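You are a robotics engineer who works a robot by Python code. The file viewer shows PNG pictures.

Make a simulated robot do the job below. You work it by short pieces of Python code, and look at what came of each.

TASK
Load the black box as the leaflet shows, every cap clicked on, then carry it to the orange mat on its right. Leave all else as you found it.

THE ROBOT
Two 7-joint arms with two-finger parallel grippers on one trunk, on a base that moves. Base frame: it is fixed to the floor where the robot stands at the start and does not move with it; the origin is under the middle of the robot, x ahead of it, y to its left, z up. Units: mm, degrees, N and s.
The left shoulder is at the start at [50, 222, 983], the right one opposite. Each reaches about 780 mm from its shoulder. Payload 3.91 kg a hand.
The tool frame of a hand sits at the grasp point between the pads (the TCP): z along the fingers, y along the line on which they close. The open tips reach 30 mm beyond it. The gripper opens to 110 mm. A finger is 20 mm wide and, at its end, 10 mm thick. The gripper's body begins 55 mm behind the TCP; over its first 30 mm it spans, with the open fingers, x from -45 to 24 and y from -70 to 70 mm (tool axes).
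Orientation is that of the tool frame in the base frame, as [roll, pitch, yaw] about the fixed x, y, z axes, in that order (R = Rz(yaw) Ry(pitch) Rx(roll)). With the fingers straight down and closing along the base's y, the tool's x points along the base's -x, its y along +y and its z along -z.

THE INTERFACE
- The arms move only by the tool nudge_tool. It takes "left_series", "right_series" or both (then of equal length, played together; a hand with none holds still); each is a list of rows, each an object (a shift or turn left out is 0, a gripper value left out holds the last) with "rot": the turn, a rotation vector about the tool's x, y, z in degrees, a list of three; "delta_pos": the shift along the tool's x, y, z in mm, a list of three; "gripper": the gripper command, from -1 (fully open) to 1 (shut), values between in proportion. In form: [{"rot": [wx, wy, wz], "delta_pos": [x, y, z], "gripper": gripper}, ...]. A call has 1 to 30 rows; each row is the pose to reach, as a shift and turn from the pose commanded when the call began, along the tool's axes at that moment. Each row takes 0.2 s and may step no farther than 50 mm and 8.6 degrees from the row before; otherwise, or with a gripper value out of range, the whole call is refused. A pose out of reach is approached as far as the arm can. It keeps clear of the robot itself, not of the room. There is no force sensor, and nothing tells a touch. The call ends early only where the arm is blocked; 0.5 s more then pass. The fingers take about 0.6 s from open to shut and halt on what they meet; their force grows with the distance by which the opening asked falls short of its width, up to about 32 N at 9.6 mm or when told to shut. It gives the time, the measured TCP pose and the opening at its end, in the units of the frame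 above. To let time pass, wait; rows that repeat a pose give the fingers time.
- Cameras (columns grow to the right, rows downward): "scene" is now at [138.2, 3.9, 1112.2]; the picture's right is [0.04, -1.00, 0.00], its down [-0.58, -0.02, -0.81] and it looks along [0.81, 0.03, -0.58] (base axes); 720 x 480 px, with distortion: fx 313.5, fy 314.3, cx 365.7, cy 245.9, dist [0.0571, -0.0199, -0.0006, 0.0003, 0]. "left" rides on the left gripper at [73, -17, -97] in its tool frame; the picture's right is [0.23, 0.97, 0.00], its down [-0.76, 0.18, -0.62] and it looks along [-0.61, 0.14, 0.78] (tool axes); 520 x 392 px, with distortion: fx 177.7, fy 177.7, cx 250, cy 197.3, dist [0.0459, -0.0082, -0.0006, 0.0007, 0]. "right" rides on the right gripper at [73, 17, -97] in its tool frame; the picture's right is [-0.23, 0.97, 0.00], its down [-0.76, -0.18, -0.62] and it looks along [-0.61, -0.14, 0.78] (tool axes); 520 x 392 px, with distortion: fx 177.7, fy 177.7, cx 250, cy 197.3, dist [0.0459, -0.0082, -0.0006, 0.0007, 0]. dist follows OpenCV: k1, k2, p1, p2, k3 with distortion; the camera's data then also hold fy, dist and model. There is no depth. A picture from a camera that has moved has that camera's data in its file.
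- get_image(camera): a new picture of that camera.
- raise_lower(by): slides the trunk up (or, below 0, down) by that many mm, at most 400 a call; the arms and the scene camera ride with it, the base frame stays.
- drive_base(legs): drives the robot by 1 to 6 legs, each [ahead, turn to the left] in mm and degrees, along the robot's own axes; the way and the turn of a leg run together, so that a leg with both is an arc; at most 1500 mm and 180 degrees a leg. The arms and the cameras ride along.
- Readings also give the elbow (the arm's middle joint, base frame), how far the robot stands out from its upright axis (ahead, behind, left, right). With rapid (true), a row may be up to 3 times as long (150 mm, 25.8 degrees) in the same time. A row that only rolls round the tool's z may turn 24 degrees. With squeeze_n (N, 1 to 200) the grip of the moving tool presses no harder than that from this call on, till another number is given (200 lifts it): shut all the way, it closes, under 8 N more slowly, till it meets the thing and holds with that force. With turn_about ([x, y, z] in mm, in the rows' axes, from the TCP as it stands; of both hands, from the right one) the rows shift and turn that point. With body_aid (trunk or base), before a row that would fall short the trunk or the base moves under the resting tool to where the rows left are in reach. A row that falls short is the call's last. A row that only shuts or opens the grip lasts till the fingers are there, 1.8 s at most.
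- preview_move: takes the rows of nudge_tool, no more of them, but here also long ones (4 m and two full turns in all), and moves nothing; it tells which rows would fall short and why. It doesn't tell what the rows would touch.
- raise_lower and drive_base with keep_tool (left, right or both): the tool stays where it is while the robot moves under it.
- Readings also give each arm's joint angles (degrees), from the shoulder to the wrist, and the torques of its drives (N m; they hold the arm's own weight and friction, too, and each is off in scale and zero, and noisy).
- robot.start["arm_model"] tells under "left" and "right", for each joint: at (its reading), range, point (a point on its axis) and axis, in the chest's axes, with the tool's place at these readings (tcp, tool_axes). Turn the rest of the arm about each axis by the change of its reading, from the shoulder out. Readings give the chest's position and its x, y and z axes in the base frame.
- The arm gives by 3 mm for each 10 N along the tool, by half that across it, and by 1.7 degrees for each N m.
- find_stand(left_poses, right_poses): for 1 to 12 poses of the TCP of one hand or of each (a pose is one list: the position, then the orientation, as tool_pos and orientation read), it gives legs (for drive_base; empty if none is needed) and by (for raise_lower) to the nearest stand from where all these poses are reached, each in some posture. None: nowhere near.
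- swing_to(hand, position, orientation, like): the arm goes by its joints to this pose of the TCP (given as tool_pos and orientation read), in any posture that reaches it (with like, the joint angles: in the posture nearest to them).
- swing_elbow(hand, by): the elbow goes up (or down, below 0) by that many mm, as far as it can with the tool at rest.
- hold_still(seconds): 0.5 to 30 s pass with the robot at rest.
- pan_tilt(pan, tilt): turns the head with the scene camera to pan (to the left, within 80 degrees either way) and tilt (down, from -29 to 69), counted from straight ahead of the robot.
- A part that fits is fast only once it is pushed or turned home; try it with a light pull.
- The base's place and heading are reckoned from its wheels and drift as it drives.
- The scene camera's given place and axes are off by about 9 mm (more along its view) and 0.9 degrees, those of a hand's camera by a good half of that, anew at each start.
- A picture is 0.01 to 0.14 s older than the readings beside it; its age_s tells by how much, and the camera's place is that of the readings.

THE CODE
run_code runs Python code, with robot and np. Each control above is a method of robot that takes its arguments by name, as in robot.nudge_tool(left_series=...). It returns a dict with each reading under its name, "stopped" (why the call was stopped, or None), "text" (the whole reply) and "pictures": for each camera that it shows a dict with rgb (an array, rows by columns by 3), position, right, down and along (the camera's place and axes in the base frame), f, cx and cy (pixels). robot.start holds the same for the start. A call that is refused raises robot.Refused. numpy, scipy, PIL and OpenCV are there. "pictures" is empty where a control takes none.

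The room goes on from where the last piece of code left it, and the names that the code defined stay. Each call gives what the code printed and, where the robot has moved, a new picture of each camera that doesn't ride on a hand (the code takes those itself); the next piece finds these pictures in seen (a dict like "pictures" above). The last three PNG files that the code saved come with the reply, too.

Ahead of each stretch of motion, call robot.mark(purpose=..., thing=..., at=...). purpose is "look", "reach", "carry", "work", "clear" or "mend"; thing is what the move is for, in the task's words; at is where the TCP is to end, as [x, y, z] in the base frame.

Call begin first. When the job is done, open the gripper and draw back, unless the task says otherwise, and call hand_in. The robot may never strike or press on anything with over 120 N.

Request:
begin()

```text
The code runs in /workdir/runs/start0.
time: 0.0
left_tool_pos: [332.7, 344.9, 1010.8]
left_orientation: [-180.0, 0.0, -180.0]
left_width: 110.1
left_joint angles: [-2.3, 123.1, 24.4, 107.9, 128.3, -97.3, 28.4]
left_joint torques: [7.39, 7.8, 6.97, -4.13, 0.01, 0.09, 0.01]
left_elbow: [75.3, 468.9, 1153.8]
right_tool_pos: [340.9, -26.8, 963.3]
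right_orientation: [179.9, -0.2, -179.8]
right_width: 110.0
right_joint angles: [106.3, 19.1, -74.4, 104.7, -69.0, 105.5, -89.4]
right_joint torques: [9.56, 0.0, 4.98, -1.11, -0.01, -0.06, -0.06]
right_elbow: [322.9, -301.1, 1069.0]
trunk travel left (down, up): [-225.0, 257.0]
robot x, y, heading: [-1.6, -3.6, 0.0]
stands out: [396.0, 293.0, 541.0, 361.0]
chest position: [-0.1, 0.0, 982.6]
chest axes: [[1.0, 0.0, 0.0], [0.0, 1.0, 0.0], [0.0, 0.0, 1.0]]
head pan, tilt: [2.3, 35.5]
at 0 s; pictures: scene
```

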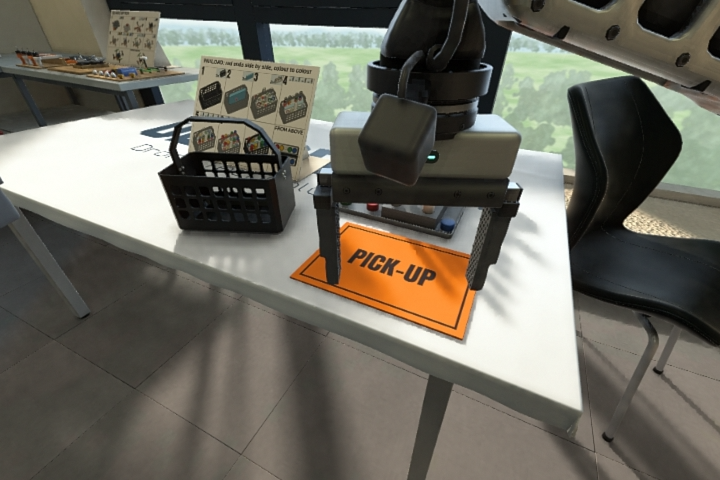

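```python
from PIL import Image
import cv2, json
def save(p,name,scale=2):
    im=Image.fromarray(p['rgb']); im=im.resize((im.width*scale,im.height*scale),Image.LANCZOS); im.save(name)
print(robot.start.keys())
for k,v in robot.start.items():
    if k not in('pictures',): print(k,v)
P={}
for c in ['scene','left','right']:
    r=robot.get_image(camera=c); p=r['pictures'][c]; P[c]=p
    print({k:v for k,v in p.items() if k!='rgb'})
    save(p,c+'.png')
```

```text
dict_keys(['stopped', 'text', 'time', 'left_tool_pos', 'left_orientation', 'left_width', 'left_joint angles', 'left_joint torques', 'left_elbow', 'right_tool_pos', 'right_orientation', 'right_width', 'right_joint angles', 'right_joint torques', 'right_elbow', 'trunk travel left (down, up)', 'robot x, y, heading', 'stands out', 'chest position', 'chest axes', 'head pan, tilt', 'pictures', 'arm_model'])
stopped None
text time: 0.0
left_tool_pos: [332.7, 344.9, 1010.8]
left_orientation: [-180.0, 0.0, -180.0]
left_width: 110.1
left_joint angles: [-2.3, 123.1, 24.4, 107.9, 128.3, -97.3, 28.4]
left_joint torques: [7.39, 7.8, 6.97, -4.13, 0.01, 0.09, 0.01]
left_elbow: [75.3, 468.9, 1153.8]
right_tool_pos: [340.9, -26.8, 963.3]
right_orientation: [179.9, -0.2, -179.8]
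right_width: 110.0
right_joint angles: [106.3, 19.1, -74.4, 104.7, -69.0, 105.5, -89.4]
right_joint torques: [9.56, 0.0, 4.98, -1.11, -0.01, -0.06, -0.06]
right_elbow: [322.9, -301.1, 1069.0]
trunk travel left (down, up): [-225.0, 257.0]
robot x, y, heading: [-1.6, -3.6, 0.0]
stands out: [396.0, 293.0, 541.0, 361.0]
chest position: [-0.1, 0.0, 982.6]
chest axes: [[1.0, 0.0, 0.0], [0.0, 1.0, 0.0], [0.0, 0.0, 1.0]]
head pan, tilt: [2.3, 35.5]
time 0.0
left_tool_pos [332.7, 344.9, 1010.8]
left_orientation [-180.0, 0.0, -180.0]
left_width 110.1
left_joint angles [-2.3, 123.1, 24.4, 107.9, 128.3, -97.3, 28.4]
left_joint torques [7.39, 7.8, 6.97, -4.13, 0.01, 0.09, 0.01]
left_elbow [75.3, 468.9, 1153.8]
right_tool_pos [340.9, -26.8, 963.3]
right_orientation [179.9, -0.2, -179.8]
right_width 110.0
right_joint angles [106.3, 19.1, -74.4, 104.7, -69.0, 105.5, -89.4]
right_joint torques [9.56, 0.0, 4.98, -1.11, -0.01, -0.06, -0.06]
right_elbow [322.9, -301.1, 1069.0]
trunk travel left (down, up) [-225.0, 257.0]
robot x, y, heading [-1.6, -3.6, 0.0]
stands out [396.0, 293.0, 541.0, 361.0]
chest position [-0.1, 0.0, 982.6]
chest axes [[1.0, 0.0, 0.0], [0.0, 1.0, 0.0], [0.0, 0.0, 1.0]]
head pan, tilt [2.3, 35.5]
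arm_model {'left': {'at': [-2.25, 123.07, 24.41, 107.91, 128.26, -97.33, 28.44], 'range': [[-66.0, 170.0], [-23.0, 147.0], [-147.0, 147.0], [2.0, 144.0], [-164.0, 164.0], [-115.0, 115.0], [-172.0, 172.0]], 'point': [[50.0, 157.8, 0.0], [50.0, 222.2, 0.0], [51.9, 297.1, 48.7], [74.9, 467.1, 168.5], [161.3, 438.2, 192.5], [332.1, 345.7, 217.5], [332.1, 345.7, 162.5]], 'axis': [[0.0, -1.0, 0.0], [0.9992, 0.0, -0.0393], [-0.0215, -0.838, -0.5452], [0.3829, 0.4969, -0.7788], [-0.8722, 0.4723, -0.1275], [-0.4762, -0.8793, 0.0], [0.0001, 0.0, 1.0]], 'slides': [False, False, False, False, False, False, False], 'tcp': [332.1, 345.7, 27.5], 'tool_axes': [[-1.0, 0.0, 0.0001], [0.0, 1.0, 0.0], [-0.0001, 0.0, -1.0]]}, 'right': {'at': [106.33, 19.13, -74.39, 104.7, -68.99, 105.54, -89.44], 'range': [[-66.0, 170.0], [-23.0, 147.0], [-147.0, 147.0], [2.0, 144.0], [-164.0, 164.0], [-115.0, 115.0], [-172.0, 172.0]], 'point': [[50.0, -157.8, 0.0], [50.0, -222.2, 0.0], [130.9, -251.5, 23.7], [324.4, -301.6, 86.0], [342.1, -214.5, 117.6], [340.1, -25.9, 170.2], [340.1, -25.9, 115.2]], 'axis': [[0.0, -1.0, 0.0], [0.2812, 0.0, -0.9597], [0.9066, -0.3278, 0.2656], [-0.3555, -0.2543, 0.8994], [-0.0103, 0.9633, 0.2683], [-0.9999, -0.0108, 0.0003], [-0.0004, 0.0003, -1.0]], 'slides': [False, False, False, False, False, False, False], 'tcp': [340.0, -25.8, -19.8], 'tool_axes': [[-1.0, -0.0009, 0.0004], [-0.0009, 1.0, 0.0003], [-0.0004, 0.0003, -1.0]]}}
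{'position': array([ 138.2,    3.9, 1112.2]), 'right': array([ 0.0397, -0.9992,  0.    ]), 'down': array([-0.5796, -0.023 , -0.8146]), 'along': array([ 0.8139,  0.0323, -0.58  ]), 'f': 313.5, 'cx': 365.7, 'cy': 245.9, 'fy': 314.3, 'dist': array([ 0.0571, -0.0199, -0.0006,  0.0003,  0.    ]), 'model': 'radial', 'age_s': 0.055}
{'position': array([ 259.4,  327.3, 1107.5]), 'right': array([-2.271e-01,  9.738e-01,  1.000e-04]), 'down': array([0.7616, 0.1776, 0.6233]), 'along': array([ 0.607 ,  0.1416, -0.7821]), 'f': 177.7, 'cx': 250.0, 'cy': 197.3, 'fy': 177.7, 'dist': array([ 0.0459, -0.0082, -0.0006,  0.0007,  0.    ]), 'model': 'radial', 'age_s': 0.052}
{'position': array([ 267. ,   -8.2, 1060.7]), 'right': array([2.266e-01, 9.740e-01, 2.000e-04]), 'down': array([ 0.7615, -0.1773,  0.6234]), 'along': array([ 0.6073, -0.1411, -0.7819]), 'f': 177.7, 'cx': 250.0, 'cy': 197.3, 'fy': 177.7, 'dist': array([ 0.0459, -0.0082, -0.0006,  0.0007,  0.    ]), 'model': 'radial', 'age_s': 0.04}
at 0 s; pictures: scene.png, left.png, right.png
```

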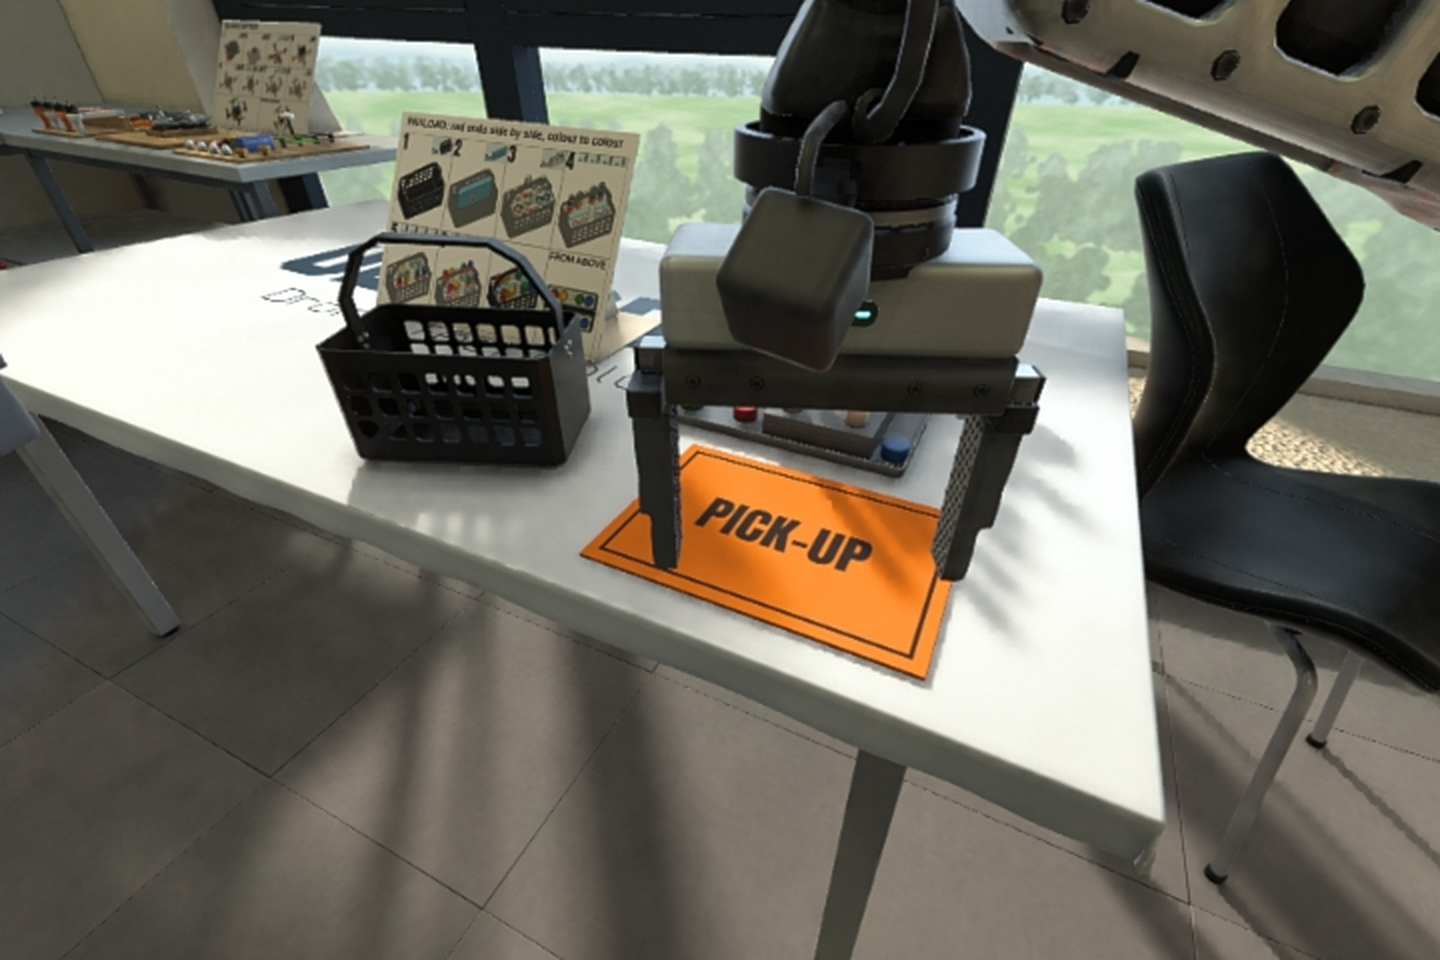

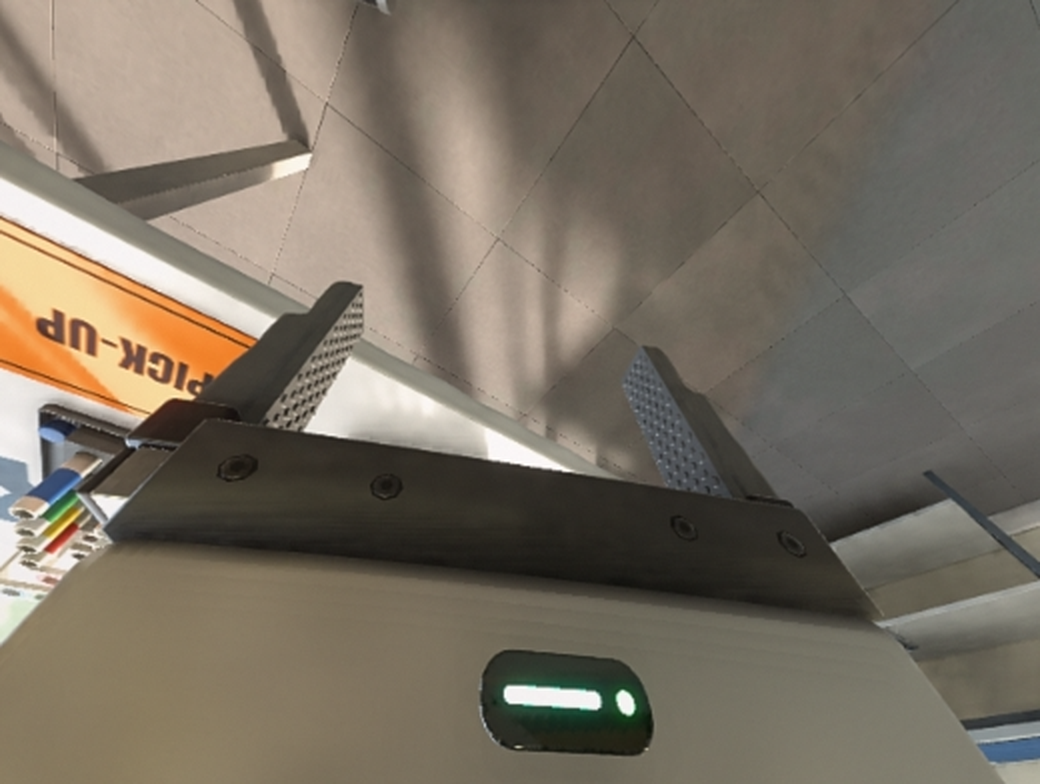

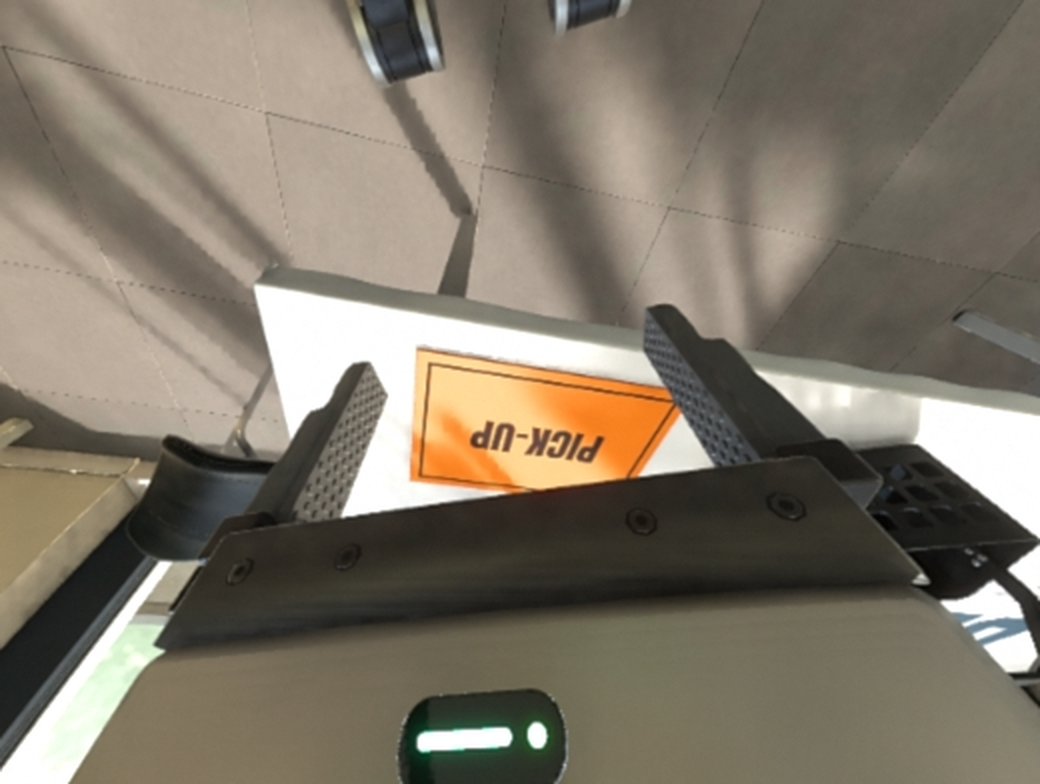

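```python
def crop(p,box,name,scale=6):
    im=Image.fromarray(p['rgb'] if isinstance(p,dict) else p).crop(box); im=im.resize((int(im.width*scale),int(im.height*scale)),Image.BICUBIC); im.save(name)
crop(P['scene'],(150,45,340,240),'a.png',7)
crop(P['left'],(0,170,100,330),'b.png',7)
print([m for m in dir(robot) if not m.startswith('_')])
```

```text
['Refused', 'start']
at 0 s; pictures: a.png, b.png
```

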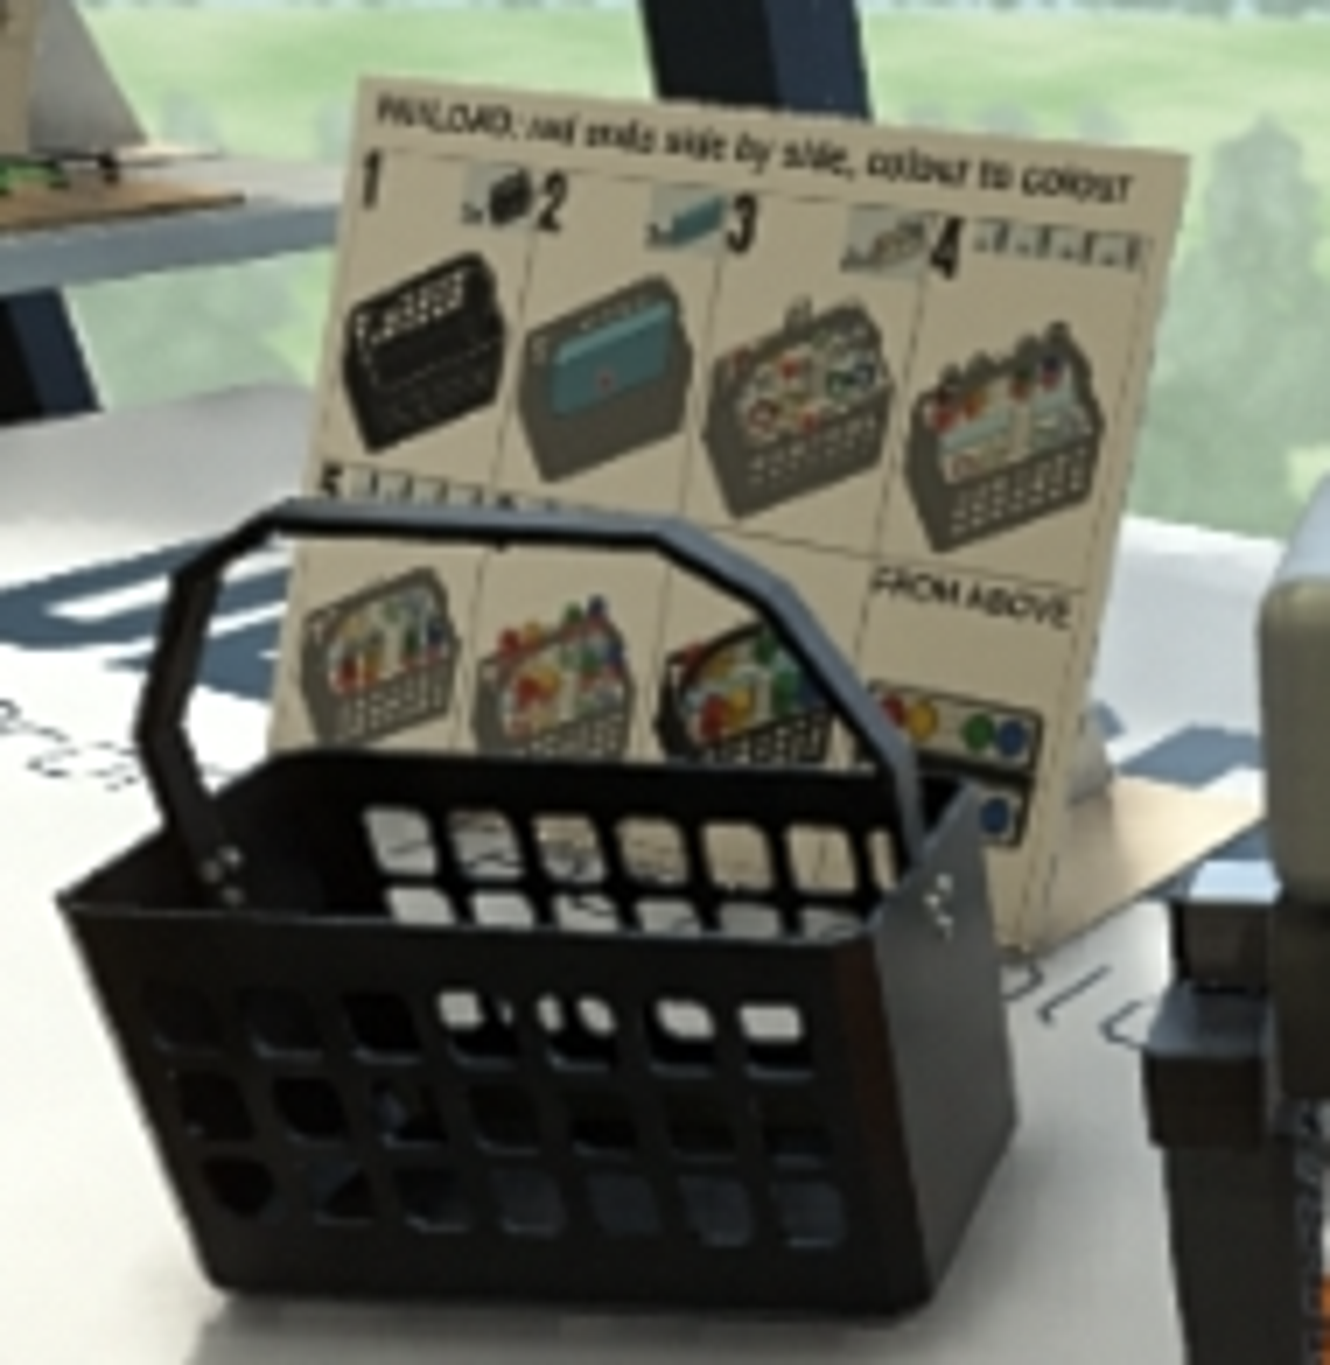

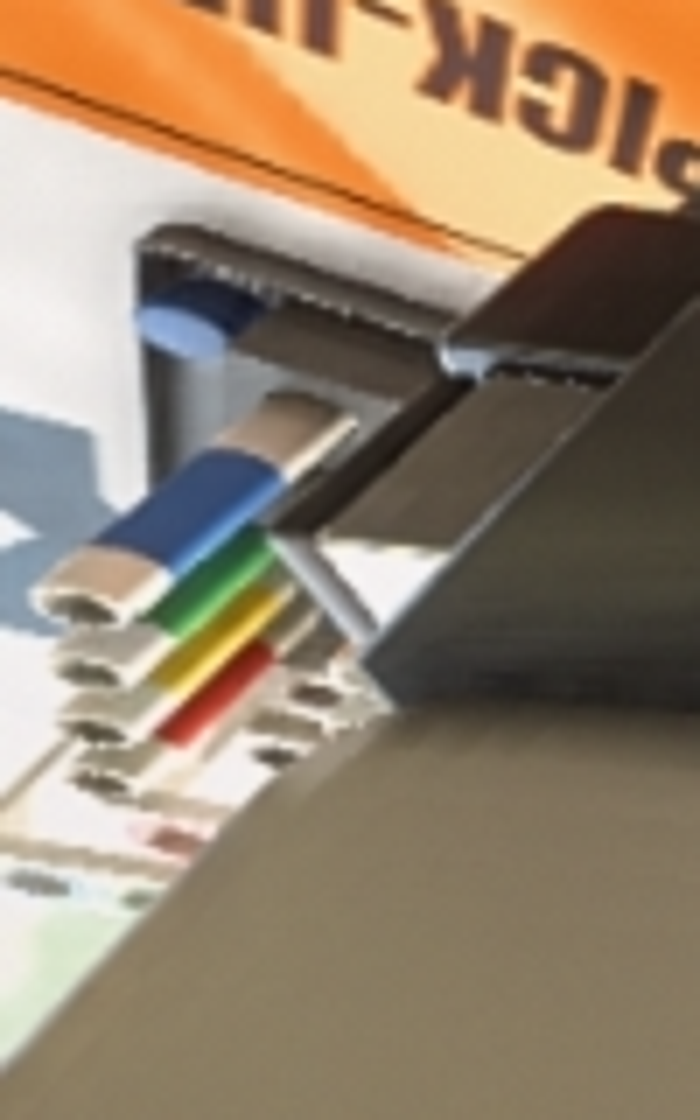

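```python
from scipy.spatial.transform import Rotation as Rot
def Kd(p): return np.array([[p['f'],0,p['cx']],[0,p.get('fy',p['f']),p['cy']],[0,0,1.]]), np.array(p['dist'],float)
def Rc(p):
    R=np.array([p['right'],p['down'],p['along']],float).T
    u,s,vt=np.linalg.svd(R); return u@vt
def ray(p,uv):
    K,d=Kd(p); n=cv2.undistortPointsIter(np.array([[uv]],float),K,d,None,None,(cv2.TERM_CRITERIA_COUNT|cv2.TERM_CRITERIA_EPS,50,1e-9))[0,0]
    v=Rc(p)@np.array([n[0],n[1],1]); return np.array(p['position'],float), v/np.linalg.norm(v)
def onz(p,uv,z):
    o,v=ray(p,uv); return o+v*(z-o[2])/v[2]
def proj(p,X):
    X=np.atleast_2d(np.array(X,float)); K,d=Kd(p)
    Xc=(X-np.array(p['position']))@Rc(p)
    return cv2.projectPoints(Xc,np.zeros(3),np.zeros(3),K,d)[0][:,0]
def tri(obs):
    A=np.zeros((3,3));b=np.zeros(3);rs=[]
    for p,uv in obs:
        o,v=ray(p,uv); M=np.eye(3)-np.outer(v,v); A+=M; b+=M@o; rs.append((o,M))
    X=np.linalg.solve(A,b); return X,[float(np.linalg.norm(M@(X-o))) for o,M in rs]
np.set_printoptions(precision=1,suppress=True,linewidth=150)
S,Rr,L=P['scene'],P['right'],P['left']
print('mat near right',tri([(S,(926/2,679/2)),(Rr,(417/2,347/2))]))
print('table corner',tri([(S,(1163/2,822/2)),(Rr,(254/2,285/2))]))
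print('mat far left?',tri([(S,(694/2,444/2)),(L,(150/2,415/2))]))
for z in (720,750):
  print(z)
  for n,uv in dict(matNL=(580,553),matNR=(926,679),matFL=(694,444),tabC=(1163,822),tabFar=(1123,309),tabL=(0,375),boxNL=(365,463),boxNR=(565,465),boxFR=(591,410),trayNR=(903,476),leafR=(590,365)).items():
    print(n,onz(S,(uv[0]/2,uv[1]/2),z))
```

```text
mat near right (array([ 422.5, -122.5,  759.6]), [5.212520754159678, 5.212520754159658])
table corner (array([ 333.2, -230.2,  762.9]), [6.277084303122373, 6.277084303122306])
mat far left? (array([567.5,  52. , 847.3]), [4.337747478933073, 4.337747478932949])
720
matNL [583.4 164.9 720. ]
matNR [ 451.4 -130.7  720. ]
matFL [785.9  74.8 720. ]
tabC [ 352.7 -250.9  720. ]
tabFar [1266.5 -638.9  720. ]
tabL [ 924.7 1047.2  720. ]
boxNL [727.9 442.6 720. ]
boxNR [733.6 217.8 720. ]
boxFR [865.8 217.4 720. ]
trayNR [ 726.3 -163.8  720. ]
leafR [1005.6  249.8  720. ]
750
matNL [549.3 152.6 750. ]
matNR [ 427.4 -120.4  750. ]
matFL [736.3  69.4 750. ]
tabC [ 336.3 -231.4  750. ]
tabFar [1180.2 -589.7  750. ]
tabL [864.5 967.4 750. ]
boxNL [682.8 409.  750. ]
boxNR [688.  201.4 750. ]
boxFR [810.1 201.  750. ]
trayNR [ 681.3 -151.   750. ]
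leafR [939.2 231.  750. ]
at 0 s; pictures: none, as the robot has not moved
```

```python
from scipy.spatial.transform import Slerp
ST=dict(robot.start)
def upd(r):
    global ST
    for k,v in r.items():
        if k not in('pictures',): ST[k]=v
    if r.get('stopped'): print('STOPPED:',r['stopped'])
    return r
def pose(h): return np.array(ST[h+'_tool_pos'],float), Rot.from_euler('xyz',ST[h+'_orientation'],degrees=True)
def eul(R): return R.as_euler('xyz',degrees=True)
def gval(w): return float(np.clip(1-2*w/110.,-1,1))
def plan(p0,R0,wps,v=40.,w=7.5,ease=True,n=None):
    # wps: list of (pos,Rot); polyline sampled at v mm / w deg per row
    ps=[np.array(p0,float)]+[np.array(a[0],float) for a in wps]; Rs=[R0]+[a[1] for a in wps]
    c=[0]
    for i in range(1,len(ps)):
        vv=wps[i-1][2] if len(wps[i-1])>2 and wps[i-1][2] else v
        c.append(c[-1]+max(np.linalg.norm(ps[i]-ps[i-1])/vv,np.degrees((Rs[i-1].inv()*Rs[i]).magnitude())/w,1e-6))
    T=c[-1]
    if n is None: n=max(1,int(np.ceil(T+(1 if ease and T>2 else 0))))
    if ease and n>3:
        wt=np.ones(n); wt[0]=wt[-1]=0.5
    else: wt=np.ones(n)
    s=np.cumsum(wt)/wt.sum()*T; s[-1]=T
    sl=Slerp(c,Rot.concatenate(Rs)); ps=np.array(ps)
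    return [(np.array([np.interp(t,c,ps[:,k]) for k in range(3)]),sl(min(t,T)),float(np.interp(t,c,range(len(c))))) for t in s]
def rows_of(p0,R0,pl,grip=None):
    rows=[]
    for i,(p,R,s) in enumerate(pl):
        row={'delta_pos':[float(x) for x in R0.inv().apply(p-p0)],'rot':[float(x) for x in np.degrees((R0.inv()*R).as_rotvec())]}
        if grip is not None:
            g=grip(s) if callable(grip) else grip
            if g is not None: row['gripper']=gval(g)
        rows.append(row)
    return rows
def show(h=None):
    for hh in ([h] if h else ['left','right']):
        print(hh,np.array(ST[hh+'_tool_pos']),np.array(ST[hh+'_orientation']),'w',ST[hh+'_width'],'q',np.array(ST[hh+'_joint angles']),'elb',np.array(ST[hh+'_elbow']))
def Rdown(yaw): # yaw 0: as at the start (camera on the robot's side)
    return Rot.from_euler('z',yaw,degrees=True)*Rot.from_euler('xyz',[180,0,180],degrees=True)
p0,R0=pose('right')
rows=rows_of(p0,R0,plan(p0,R0,[([300,-330,1010],Rdown(0))]))
print(robot.preview_move(right_series=rows)['text'])
robot.mark(purpose='look',thing='parts tray',at=[300,-330,1010])
r=upd(robot.nudge_tool(right_series=rows)); show(); print(r['text'])
S1=robot.get_image(camera='scene')['pictures']['scene']
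crop(S1,(290,90,530,270),'a.png',6)
```

```text
every row is in reach
left [ 332.8  344.9 1010.8] [-180.    0. -180.] w 110.1 q [ -2.3 123.   24.3 108.1 128.2 -97.2  28.5] elb [  75.4  466.7 1151.2]
right [ 297.1 -326.1 1010.3] [ 179.9   -0.1 -179.9] w 110.0 q [ 148.3   73.4 -109.6  115.7  -58.1  115.2 -133.3] elb [ 109.7 -501.6 1070.1]
time: 2.3
left_tool_pos: [332.8, 344.9, 1010.8]
left_orientation: [-180.0, 0.0, -180.0]
left_width: 110.1
left_joint angles: [-2.3, 123.0, 24.3, 108.1, 128.2, -97.2, 28.5]
left_joint torques: [7.03, 7.31, 6.76, -3.86, -0.04, 0.11, 0.03]
left_elbow: [75.4, 466.7, 1151.2]
right_tool_pos: [297.1, -326.1, 1010.3]
right_orientation: [179.9, -0.1, -179.9]
right_width: 110.0
right_joint angles: [148.3, 73.4, -109.6, 115.7, -58.1, 115.2, -133.3]
right_joint torques: [4.81, -8.47, 4.32, -1.31, -0.08, 0.04, -0.01]
right_elbow: [109.7, -501.6, 1070.1]
right joints allow a turn about the tool's z of: [310.0, -30.0]
trunk travel left (down, up): [-225.0, 257.0]
robot x, y, heading: [-1.6, -3.6, 0.0]
stands out: [378.0, 293.0, 541.0, 568.0]
chest position: [1.1, -0.5, 984.3]
chest axes: [[1.0, 0.0, -0.0001], [0.0, 1.0, 0.0], [0.0001, 0.0, 1.0]]
head pan, tilt: [2.3, 35.5]
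at 2 s; pictures: scene, a.png
```

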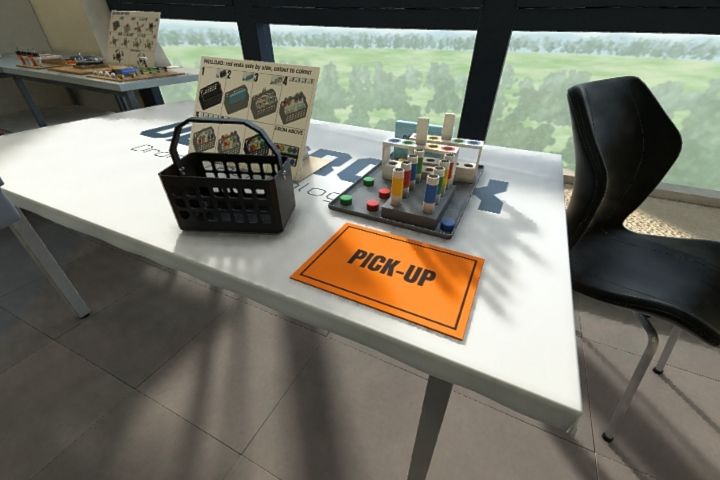

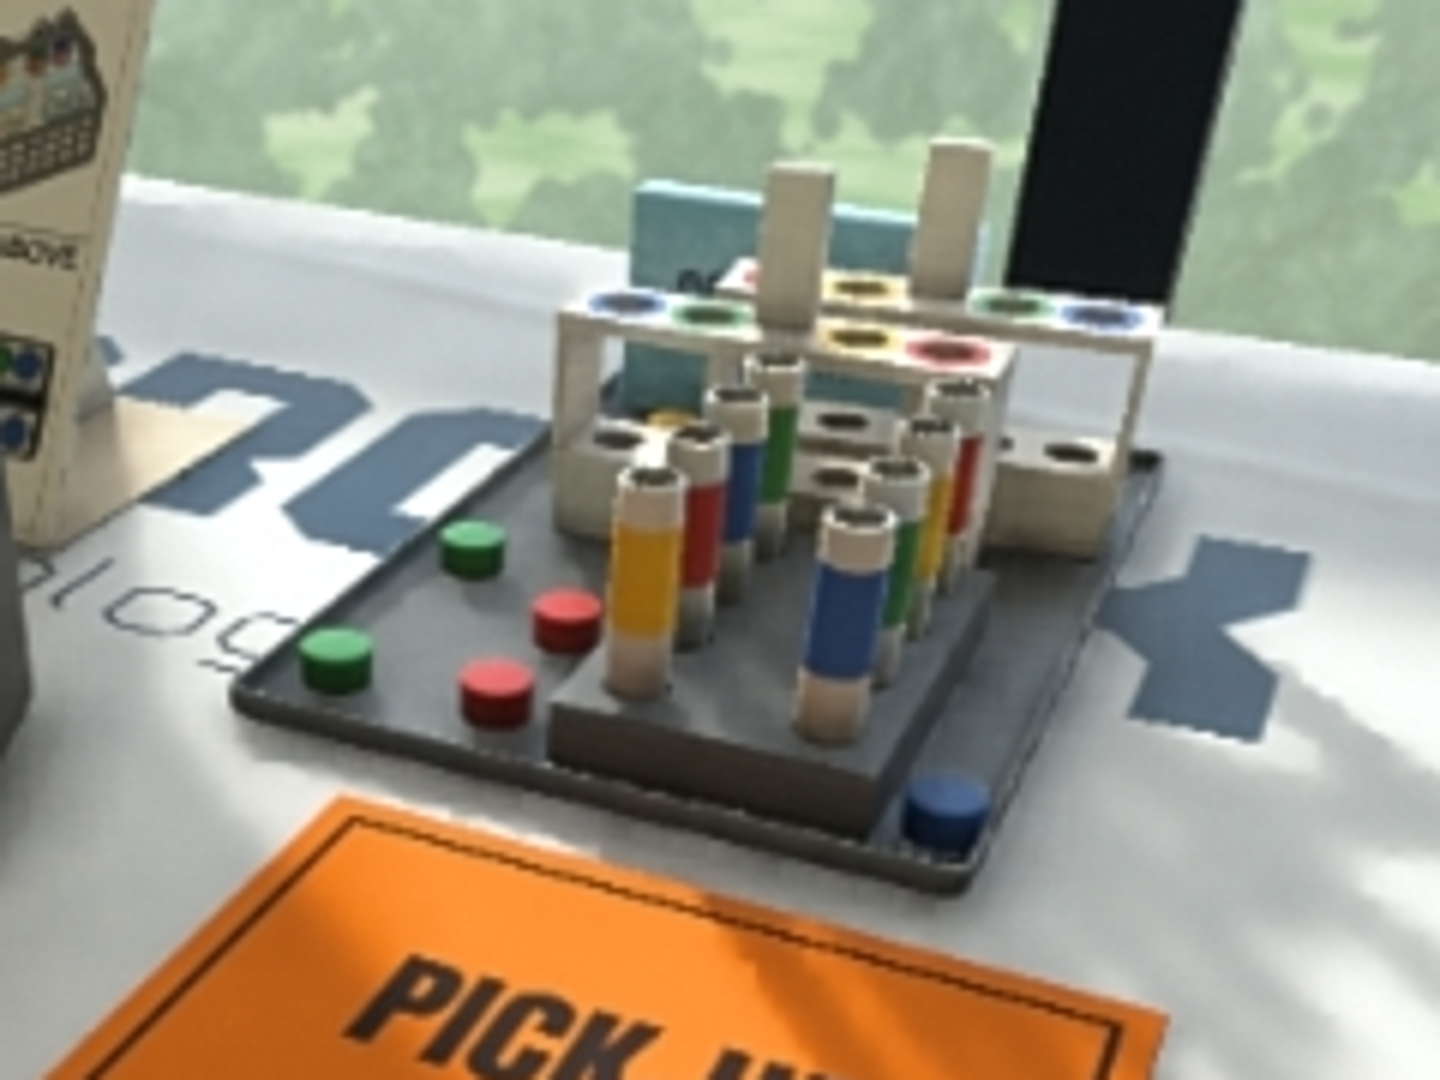

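```python
th=np.radians(-23.8); U=np.array([np.cos(th),np.sin(th),0]);V=np.array([-np.sin(th),np.cos(th),0])
def uv_(X): return np.array([X@U,X@V,X[2]])
def B(u,v,z): return u*U+v*V+np.array([0,0,z])
c=lambda x,y:(290+x/6-.5,90+y/6-.5)
for n,(x,y,z) in dict(trNL=(232,690,762),trNR=(970,880,762),trFR=(1162,456,762),capG=(335,645,770),capB=(945,795,770),rack1L=(555,530,758),rack2R=(1100,555,758),packL=(620,412,758),tubeY=(640,695,780),tubeB=(828,738,780),tubeG=(770,555,780)).items():
    print(n,uv_(onz(S1,c(x,y),z)))
for n,uv in dict(matNL=(580,553),matNR=(926,679),matFL=(694,444),matFR=(970,518),tabC=(1163,822),tabFar=(1123,309),tabL=(0,375),boxNL=(365,463),boxNR=(565,465),boxFR=(591,410),leafR=(590,365)).items():
    print(n,uv_(onz(S,(uv[0]/2,uv[1]/2),755)))
print('leg',uv_(onz(Rr,(468/2,214/2),0)), uv_(onz(L,(308/2,155/2),0)),'wheels',onz(Rr,(410/2,75/2),50),onz(Rr,(590/2,22/2),50))
print('leftleg',uv_(onz(S,(170/2,632/2),0)))
for u in (900,1000,1050,1100):
    e=list(B(u,280,860))+list(eul(Rdown(-23.8)))
    print(u,robot.find_stand(right_poses=[e])['text'])
    print(u,robot.find_stand(left_poses=[e])['text'])
```

```text
trNL [680.1 429.8 762. ]
trNR [673.6 136.7 762. ]
trFR [1088.3  143.6  762. ]
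capG [718.2 404.4 770. ]
capB [710.5 155.7 770. ]
rack1L [886.7 381.5 758. ]
rack2R [966.4 149.2 758. ]
packL [1042.5  412.2  758. ]
tubeY [715.  272.4 780. ]
tubeB [714.2 200.1 780. ]
tubeG [855.2 268.8 780. ]
matNL [436.7 357.1 755. ]
matNR [435.3  62.3 755. ]
matFL [638.5 356.4 755. ]
matFR [634.7  64.2 755. ]
tabC [397.3 -74.1 755. ]
tabFar [1301.4  -61.6  755. ]
tabL [ 396.8 1217.8  755. ]
boxNL [455.  641.6 755. ]
boxNR [542.4 456.4 755. ]
boxFR [652.7 504.6 755. ]
leafR [757.3 583.  755. ]
leg [483.4  57.1   0. ] [481.6  75.1   0. ] wheels [ 182.2 -180.8   50. ] [192.4 187.9  50. ]
leftleg [ 474.  1650.5    0. ]
900 legs: [[0.0, 36.9], [375.0, 0.0], [0.0, -6.9]]
by: 0.0
900 legs: [[0.0, -49.4], [691.5, 0.0], [0.0, 34.4]]
by: 0.0
1000 legs: [[0.0, -49.4], [691.5, 0.0], [0.0, 139.4]]
by: 0.0
1000 legs: [[0.0, -49.4], [691.5, 0.0], [0.0, 19.4]]
by: 0.0
1050 legs: [[0.0, -49.4], [691.5, 0.0], [0.0, 139.4]]
by: 0.0
1050 legs: [[0.0, -49.4], [691.5, 0.0], [0.0, 19.4]]
by: 0.0
1100 legs: [[0.0, -49.4], [691.5, 0.0], [0.0, 139.4]]
by: 0.0
1100 legs: [[0.0, -49.4], [691.5, 0.0], [0.0, 19.4]]
by: 0.0
at 2 s; pictures: scene
```

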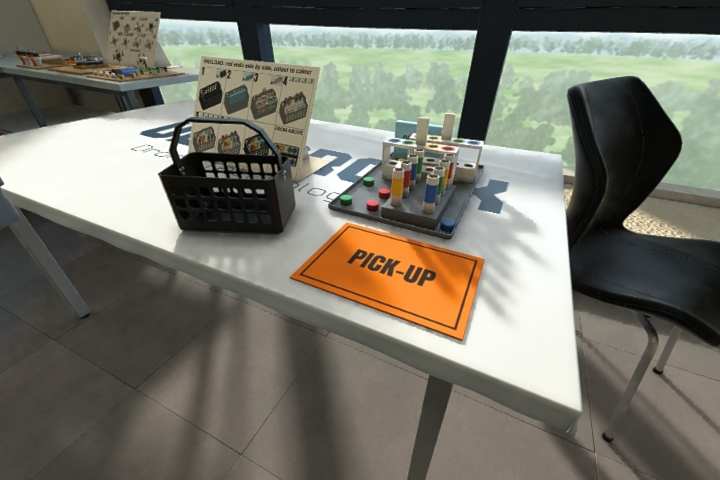

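```python
AM=robot.start['arm_model']
def fk(h,q,full=False):
    m=AM[h]; R=np.eye(3); t=np.zeros(3); pts=[];axs=[]
    for i in range(7):
        a=np.array(m['axis'][i]);a=a/np.linalg.norm(a); p=np.array(m['point'][i])
        pts.append(R@p+t); axs.append(R@a)
        Ri=Rot.from_rotvec(a*np.radians(q[i]-m['at'][i])).as_matrix()
        t=R@(p-Ri@p)+t; R=R@Ri
    X=R@np.array(m['tcp'])+t; A=R@np.array(m['tool_axes']).T
    return (X,A,np.array(pts),np.array(axs)) if full else (X,A)
for h in('left','right'):
    X,A,pts,ax=fk(h,ST[h+'_joint angles'],True); print(X+ST['chest position'],eul(Rot.from_matrix(A)))
    for q4 in (2,10,20,30,45,60,90,144):
        q=list(ST[h+'_joint angles']);q[3]=q4; X,A,pts,ax=fk(h,q,True); print(q4,round(np.linalg.norm(pts[5]-pts[1])),end='; ')
    print()
    print(fk(h,[0,0,0,0,0,0,0],True)[2], fk(h,[0,0,0,0,0,0,0]))
def stand_end(legs):
    x,y,hd=ST['robot x, y, heading']; hd=np.radians(hd)
    for a,t in legs:
        t=np.radians(t)
        if abs(t)<1e-6: x+=a*np.cos(hd);y+=a*np.sin(hd)
        else: x+=a/t*(np.sin(hd+t)-np.sin(hd)); y+=-a/t*(np.cos(hd+t)-np.cos(hd))
        hd+=t
    return np.array([x,y,np.degrees(hd)])
for v in (280,500,700):
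  for u in (800,850,900,930,960,990,1020):
    e=list(B(u,v,860))+list(eul(Rdown(-23.8)))
    r=robot.find_stand(right_poses=[e])
    if r.get('legs') is not None:
        s=stand_end(r['legs']); print(u,v,uv_(np.array([s[0],s[1],0]))[:2],round(s[2]+23.8),r['by'])
    else: print(u,v,r['text'])
for n,uv,z in [('chairfoot1',(1214,876),0),('chairfoot2',(1316,743),0),('seatfront',(1440,690),430),('seat',(1140,575),430)]:
    print(n,uv_(onz(S,(uv[0]/2,uv[1]/2),z)))
```

```text
[ 333.1  345.  1010.4] [-180.    -0.1  180. ]
2 586; 10 587; 20 584; 30 576; 45 556; 60 527; 90 442; 144 219; 
[[  50.   157.8    0. ]
 [  50.   222.2    0. ]
 [  50.   222.2  -89.4]
 [  70.1  222.2 -297.6]
 [  50.   222.2 -389.7]
 [  50.1  222.2 -585.5]
 [  50.1  222.2 -640.5]] (array([  50.1,  222.1, -775.5]), array([[-1.,  0.,  0.],
       [ 0.,  1., -0.],
       [-0., -0., -1.]]))
[ 298.6 -327.3 1011.2] [ 179.8   -0.  -179.9]
2 586; 10 587; 20 584; 30 576; 45 556; 60 527; 90 442; 144 219; 
[[  50.  -157.8    0. ]
 [  50.  -222.2    0. ]
 [  50.  -222.3  -89.2]
 [  70.  -222.3 -297.7]
 [  50.1 -222.3 -389.9]
 [  50.  -222.3 -585.7]
 [  50.  -222.3 -640.7]] (array([  50. , -222.3, -775.7]), array([[-1.,  0.,  0.],
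       [ 0.,  1., -0.],
       [-0., -0., -1.]]))
800 280 [183.5 323.1] 39 0.0
850 280 [183.5 323.1] 54 0.0
900 280 [183.5 323.1] 54 0.0
930 280 [ 623.6 -302.7] 114 0.0
960 280 [ 623.6 -302.7] 114 0.0
990 280 [ 623.6 -302.7] 114 0.0
1020 280 [ 623.6 -302.7] 114 0.0
800 500 [191.8 490.5] 39 0.0
850 500 [191.8 490.5] 54 0.0
900 500 [191.8 490.5] 84 0.0
930 500 [191.8 490.5] 84 0.0
960 500 [191.8 490.5] 84 0.0
990 500 legs: None
by: None
1020 500 legs: None
by: None
800 700 [199.9 658. ] 39 0.0
850 700 [191.8 490.5] 84 0.0
900 700 [199.9 658. ] 84 0.0
930 700 [199.9 658. ] 84 0.0
960 700 [199.9 658. ] 84 0.0
990 700 legs: None
by: None
1020 700 legs: None
by: None
chairfoot1 [ 911.2 -423.     0. ]
chairfoot2 [1275.9 -622.2    0. ]
seatfront [ 991.1 -513.2  430. ]
seat [1064.4 -187.7  430. ]
at 2 s; pictures: scene
```

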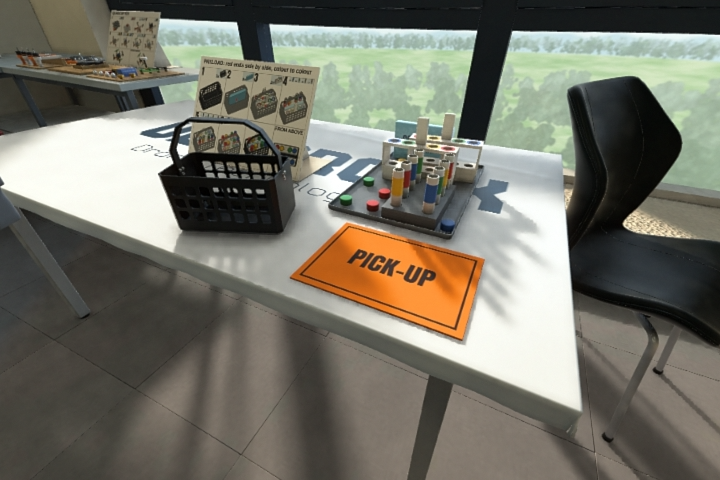

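```python
robot.mark(purpose='look',thing='black box and leaflet',at=[297,-326,1190])
r=upd(robot.raise_lower(by=180)); show(); print(ST['chest position'])
S2=robot.get_image(camera='scene')['pictures']['scene']; print(S2['position'])
save(S2,'a.png')
crop(S2,(320,150,520,320),'b.png',7)
crop(S2,(150,110,340,320),'c.png',6)
```

```text
left [ 332.3  345.3 1190.3] [-180.    0. -180.] w 110.1 q [ -2.3 123.2  24.5 107.7 128.4 -97.5  28.4] elb [  74.6  467.5 1331. ]
right [ 295.7 -327.5 1190. ] [179.9   0.1 179.9] w 110.0 q [ 149.4   72.9 -110.5  115.3  -57.8  115.3 -133.4] elb [ 110.8 -499.1 1247.9]
[-0.6, -0.8, 1161.1]
[ 138.2    3.9 1290.2]
at 5 s; pictures: scene, a.png, b.png, c.png
```

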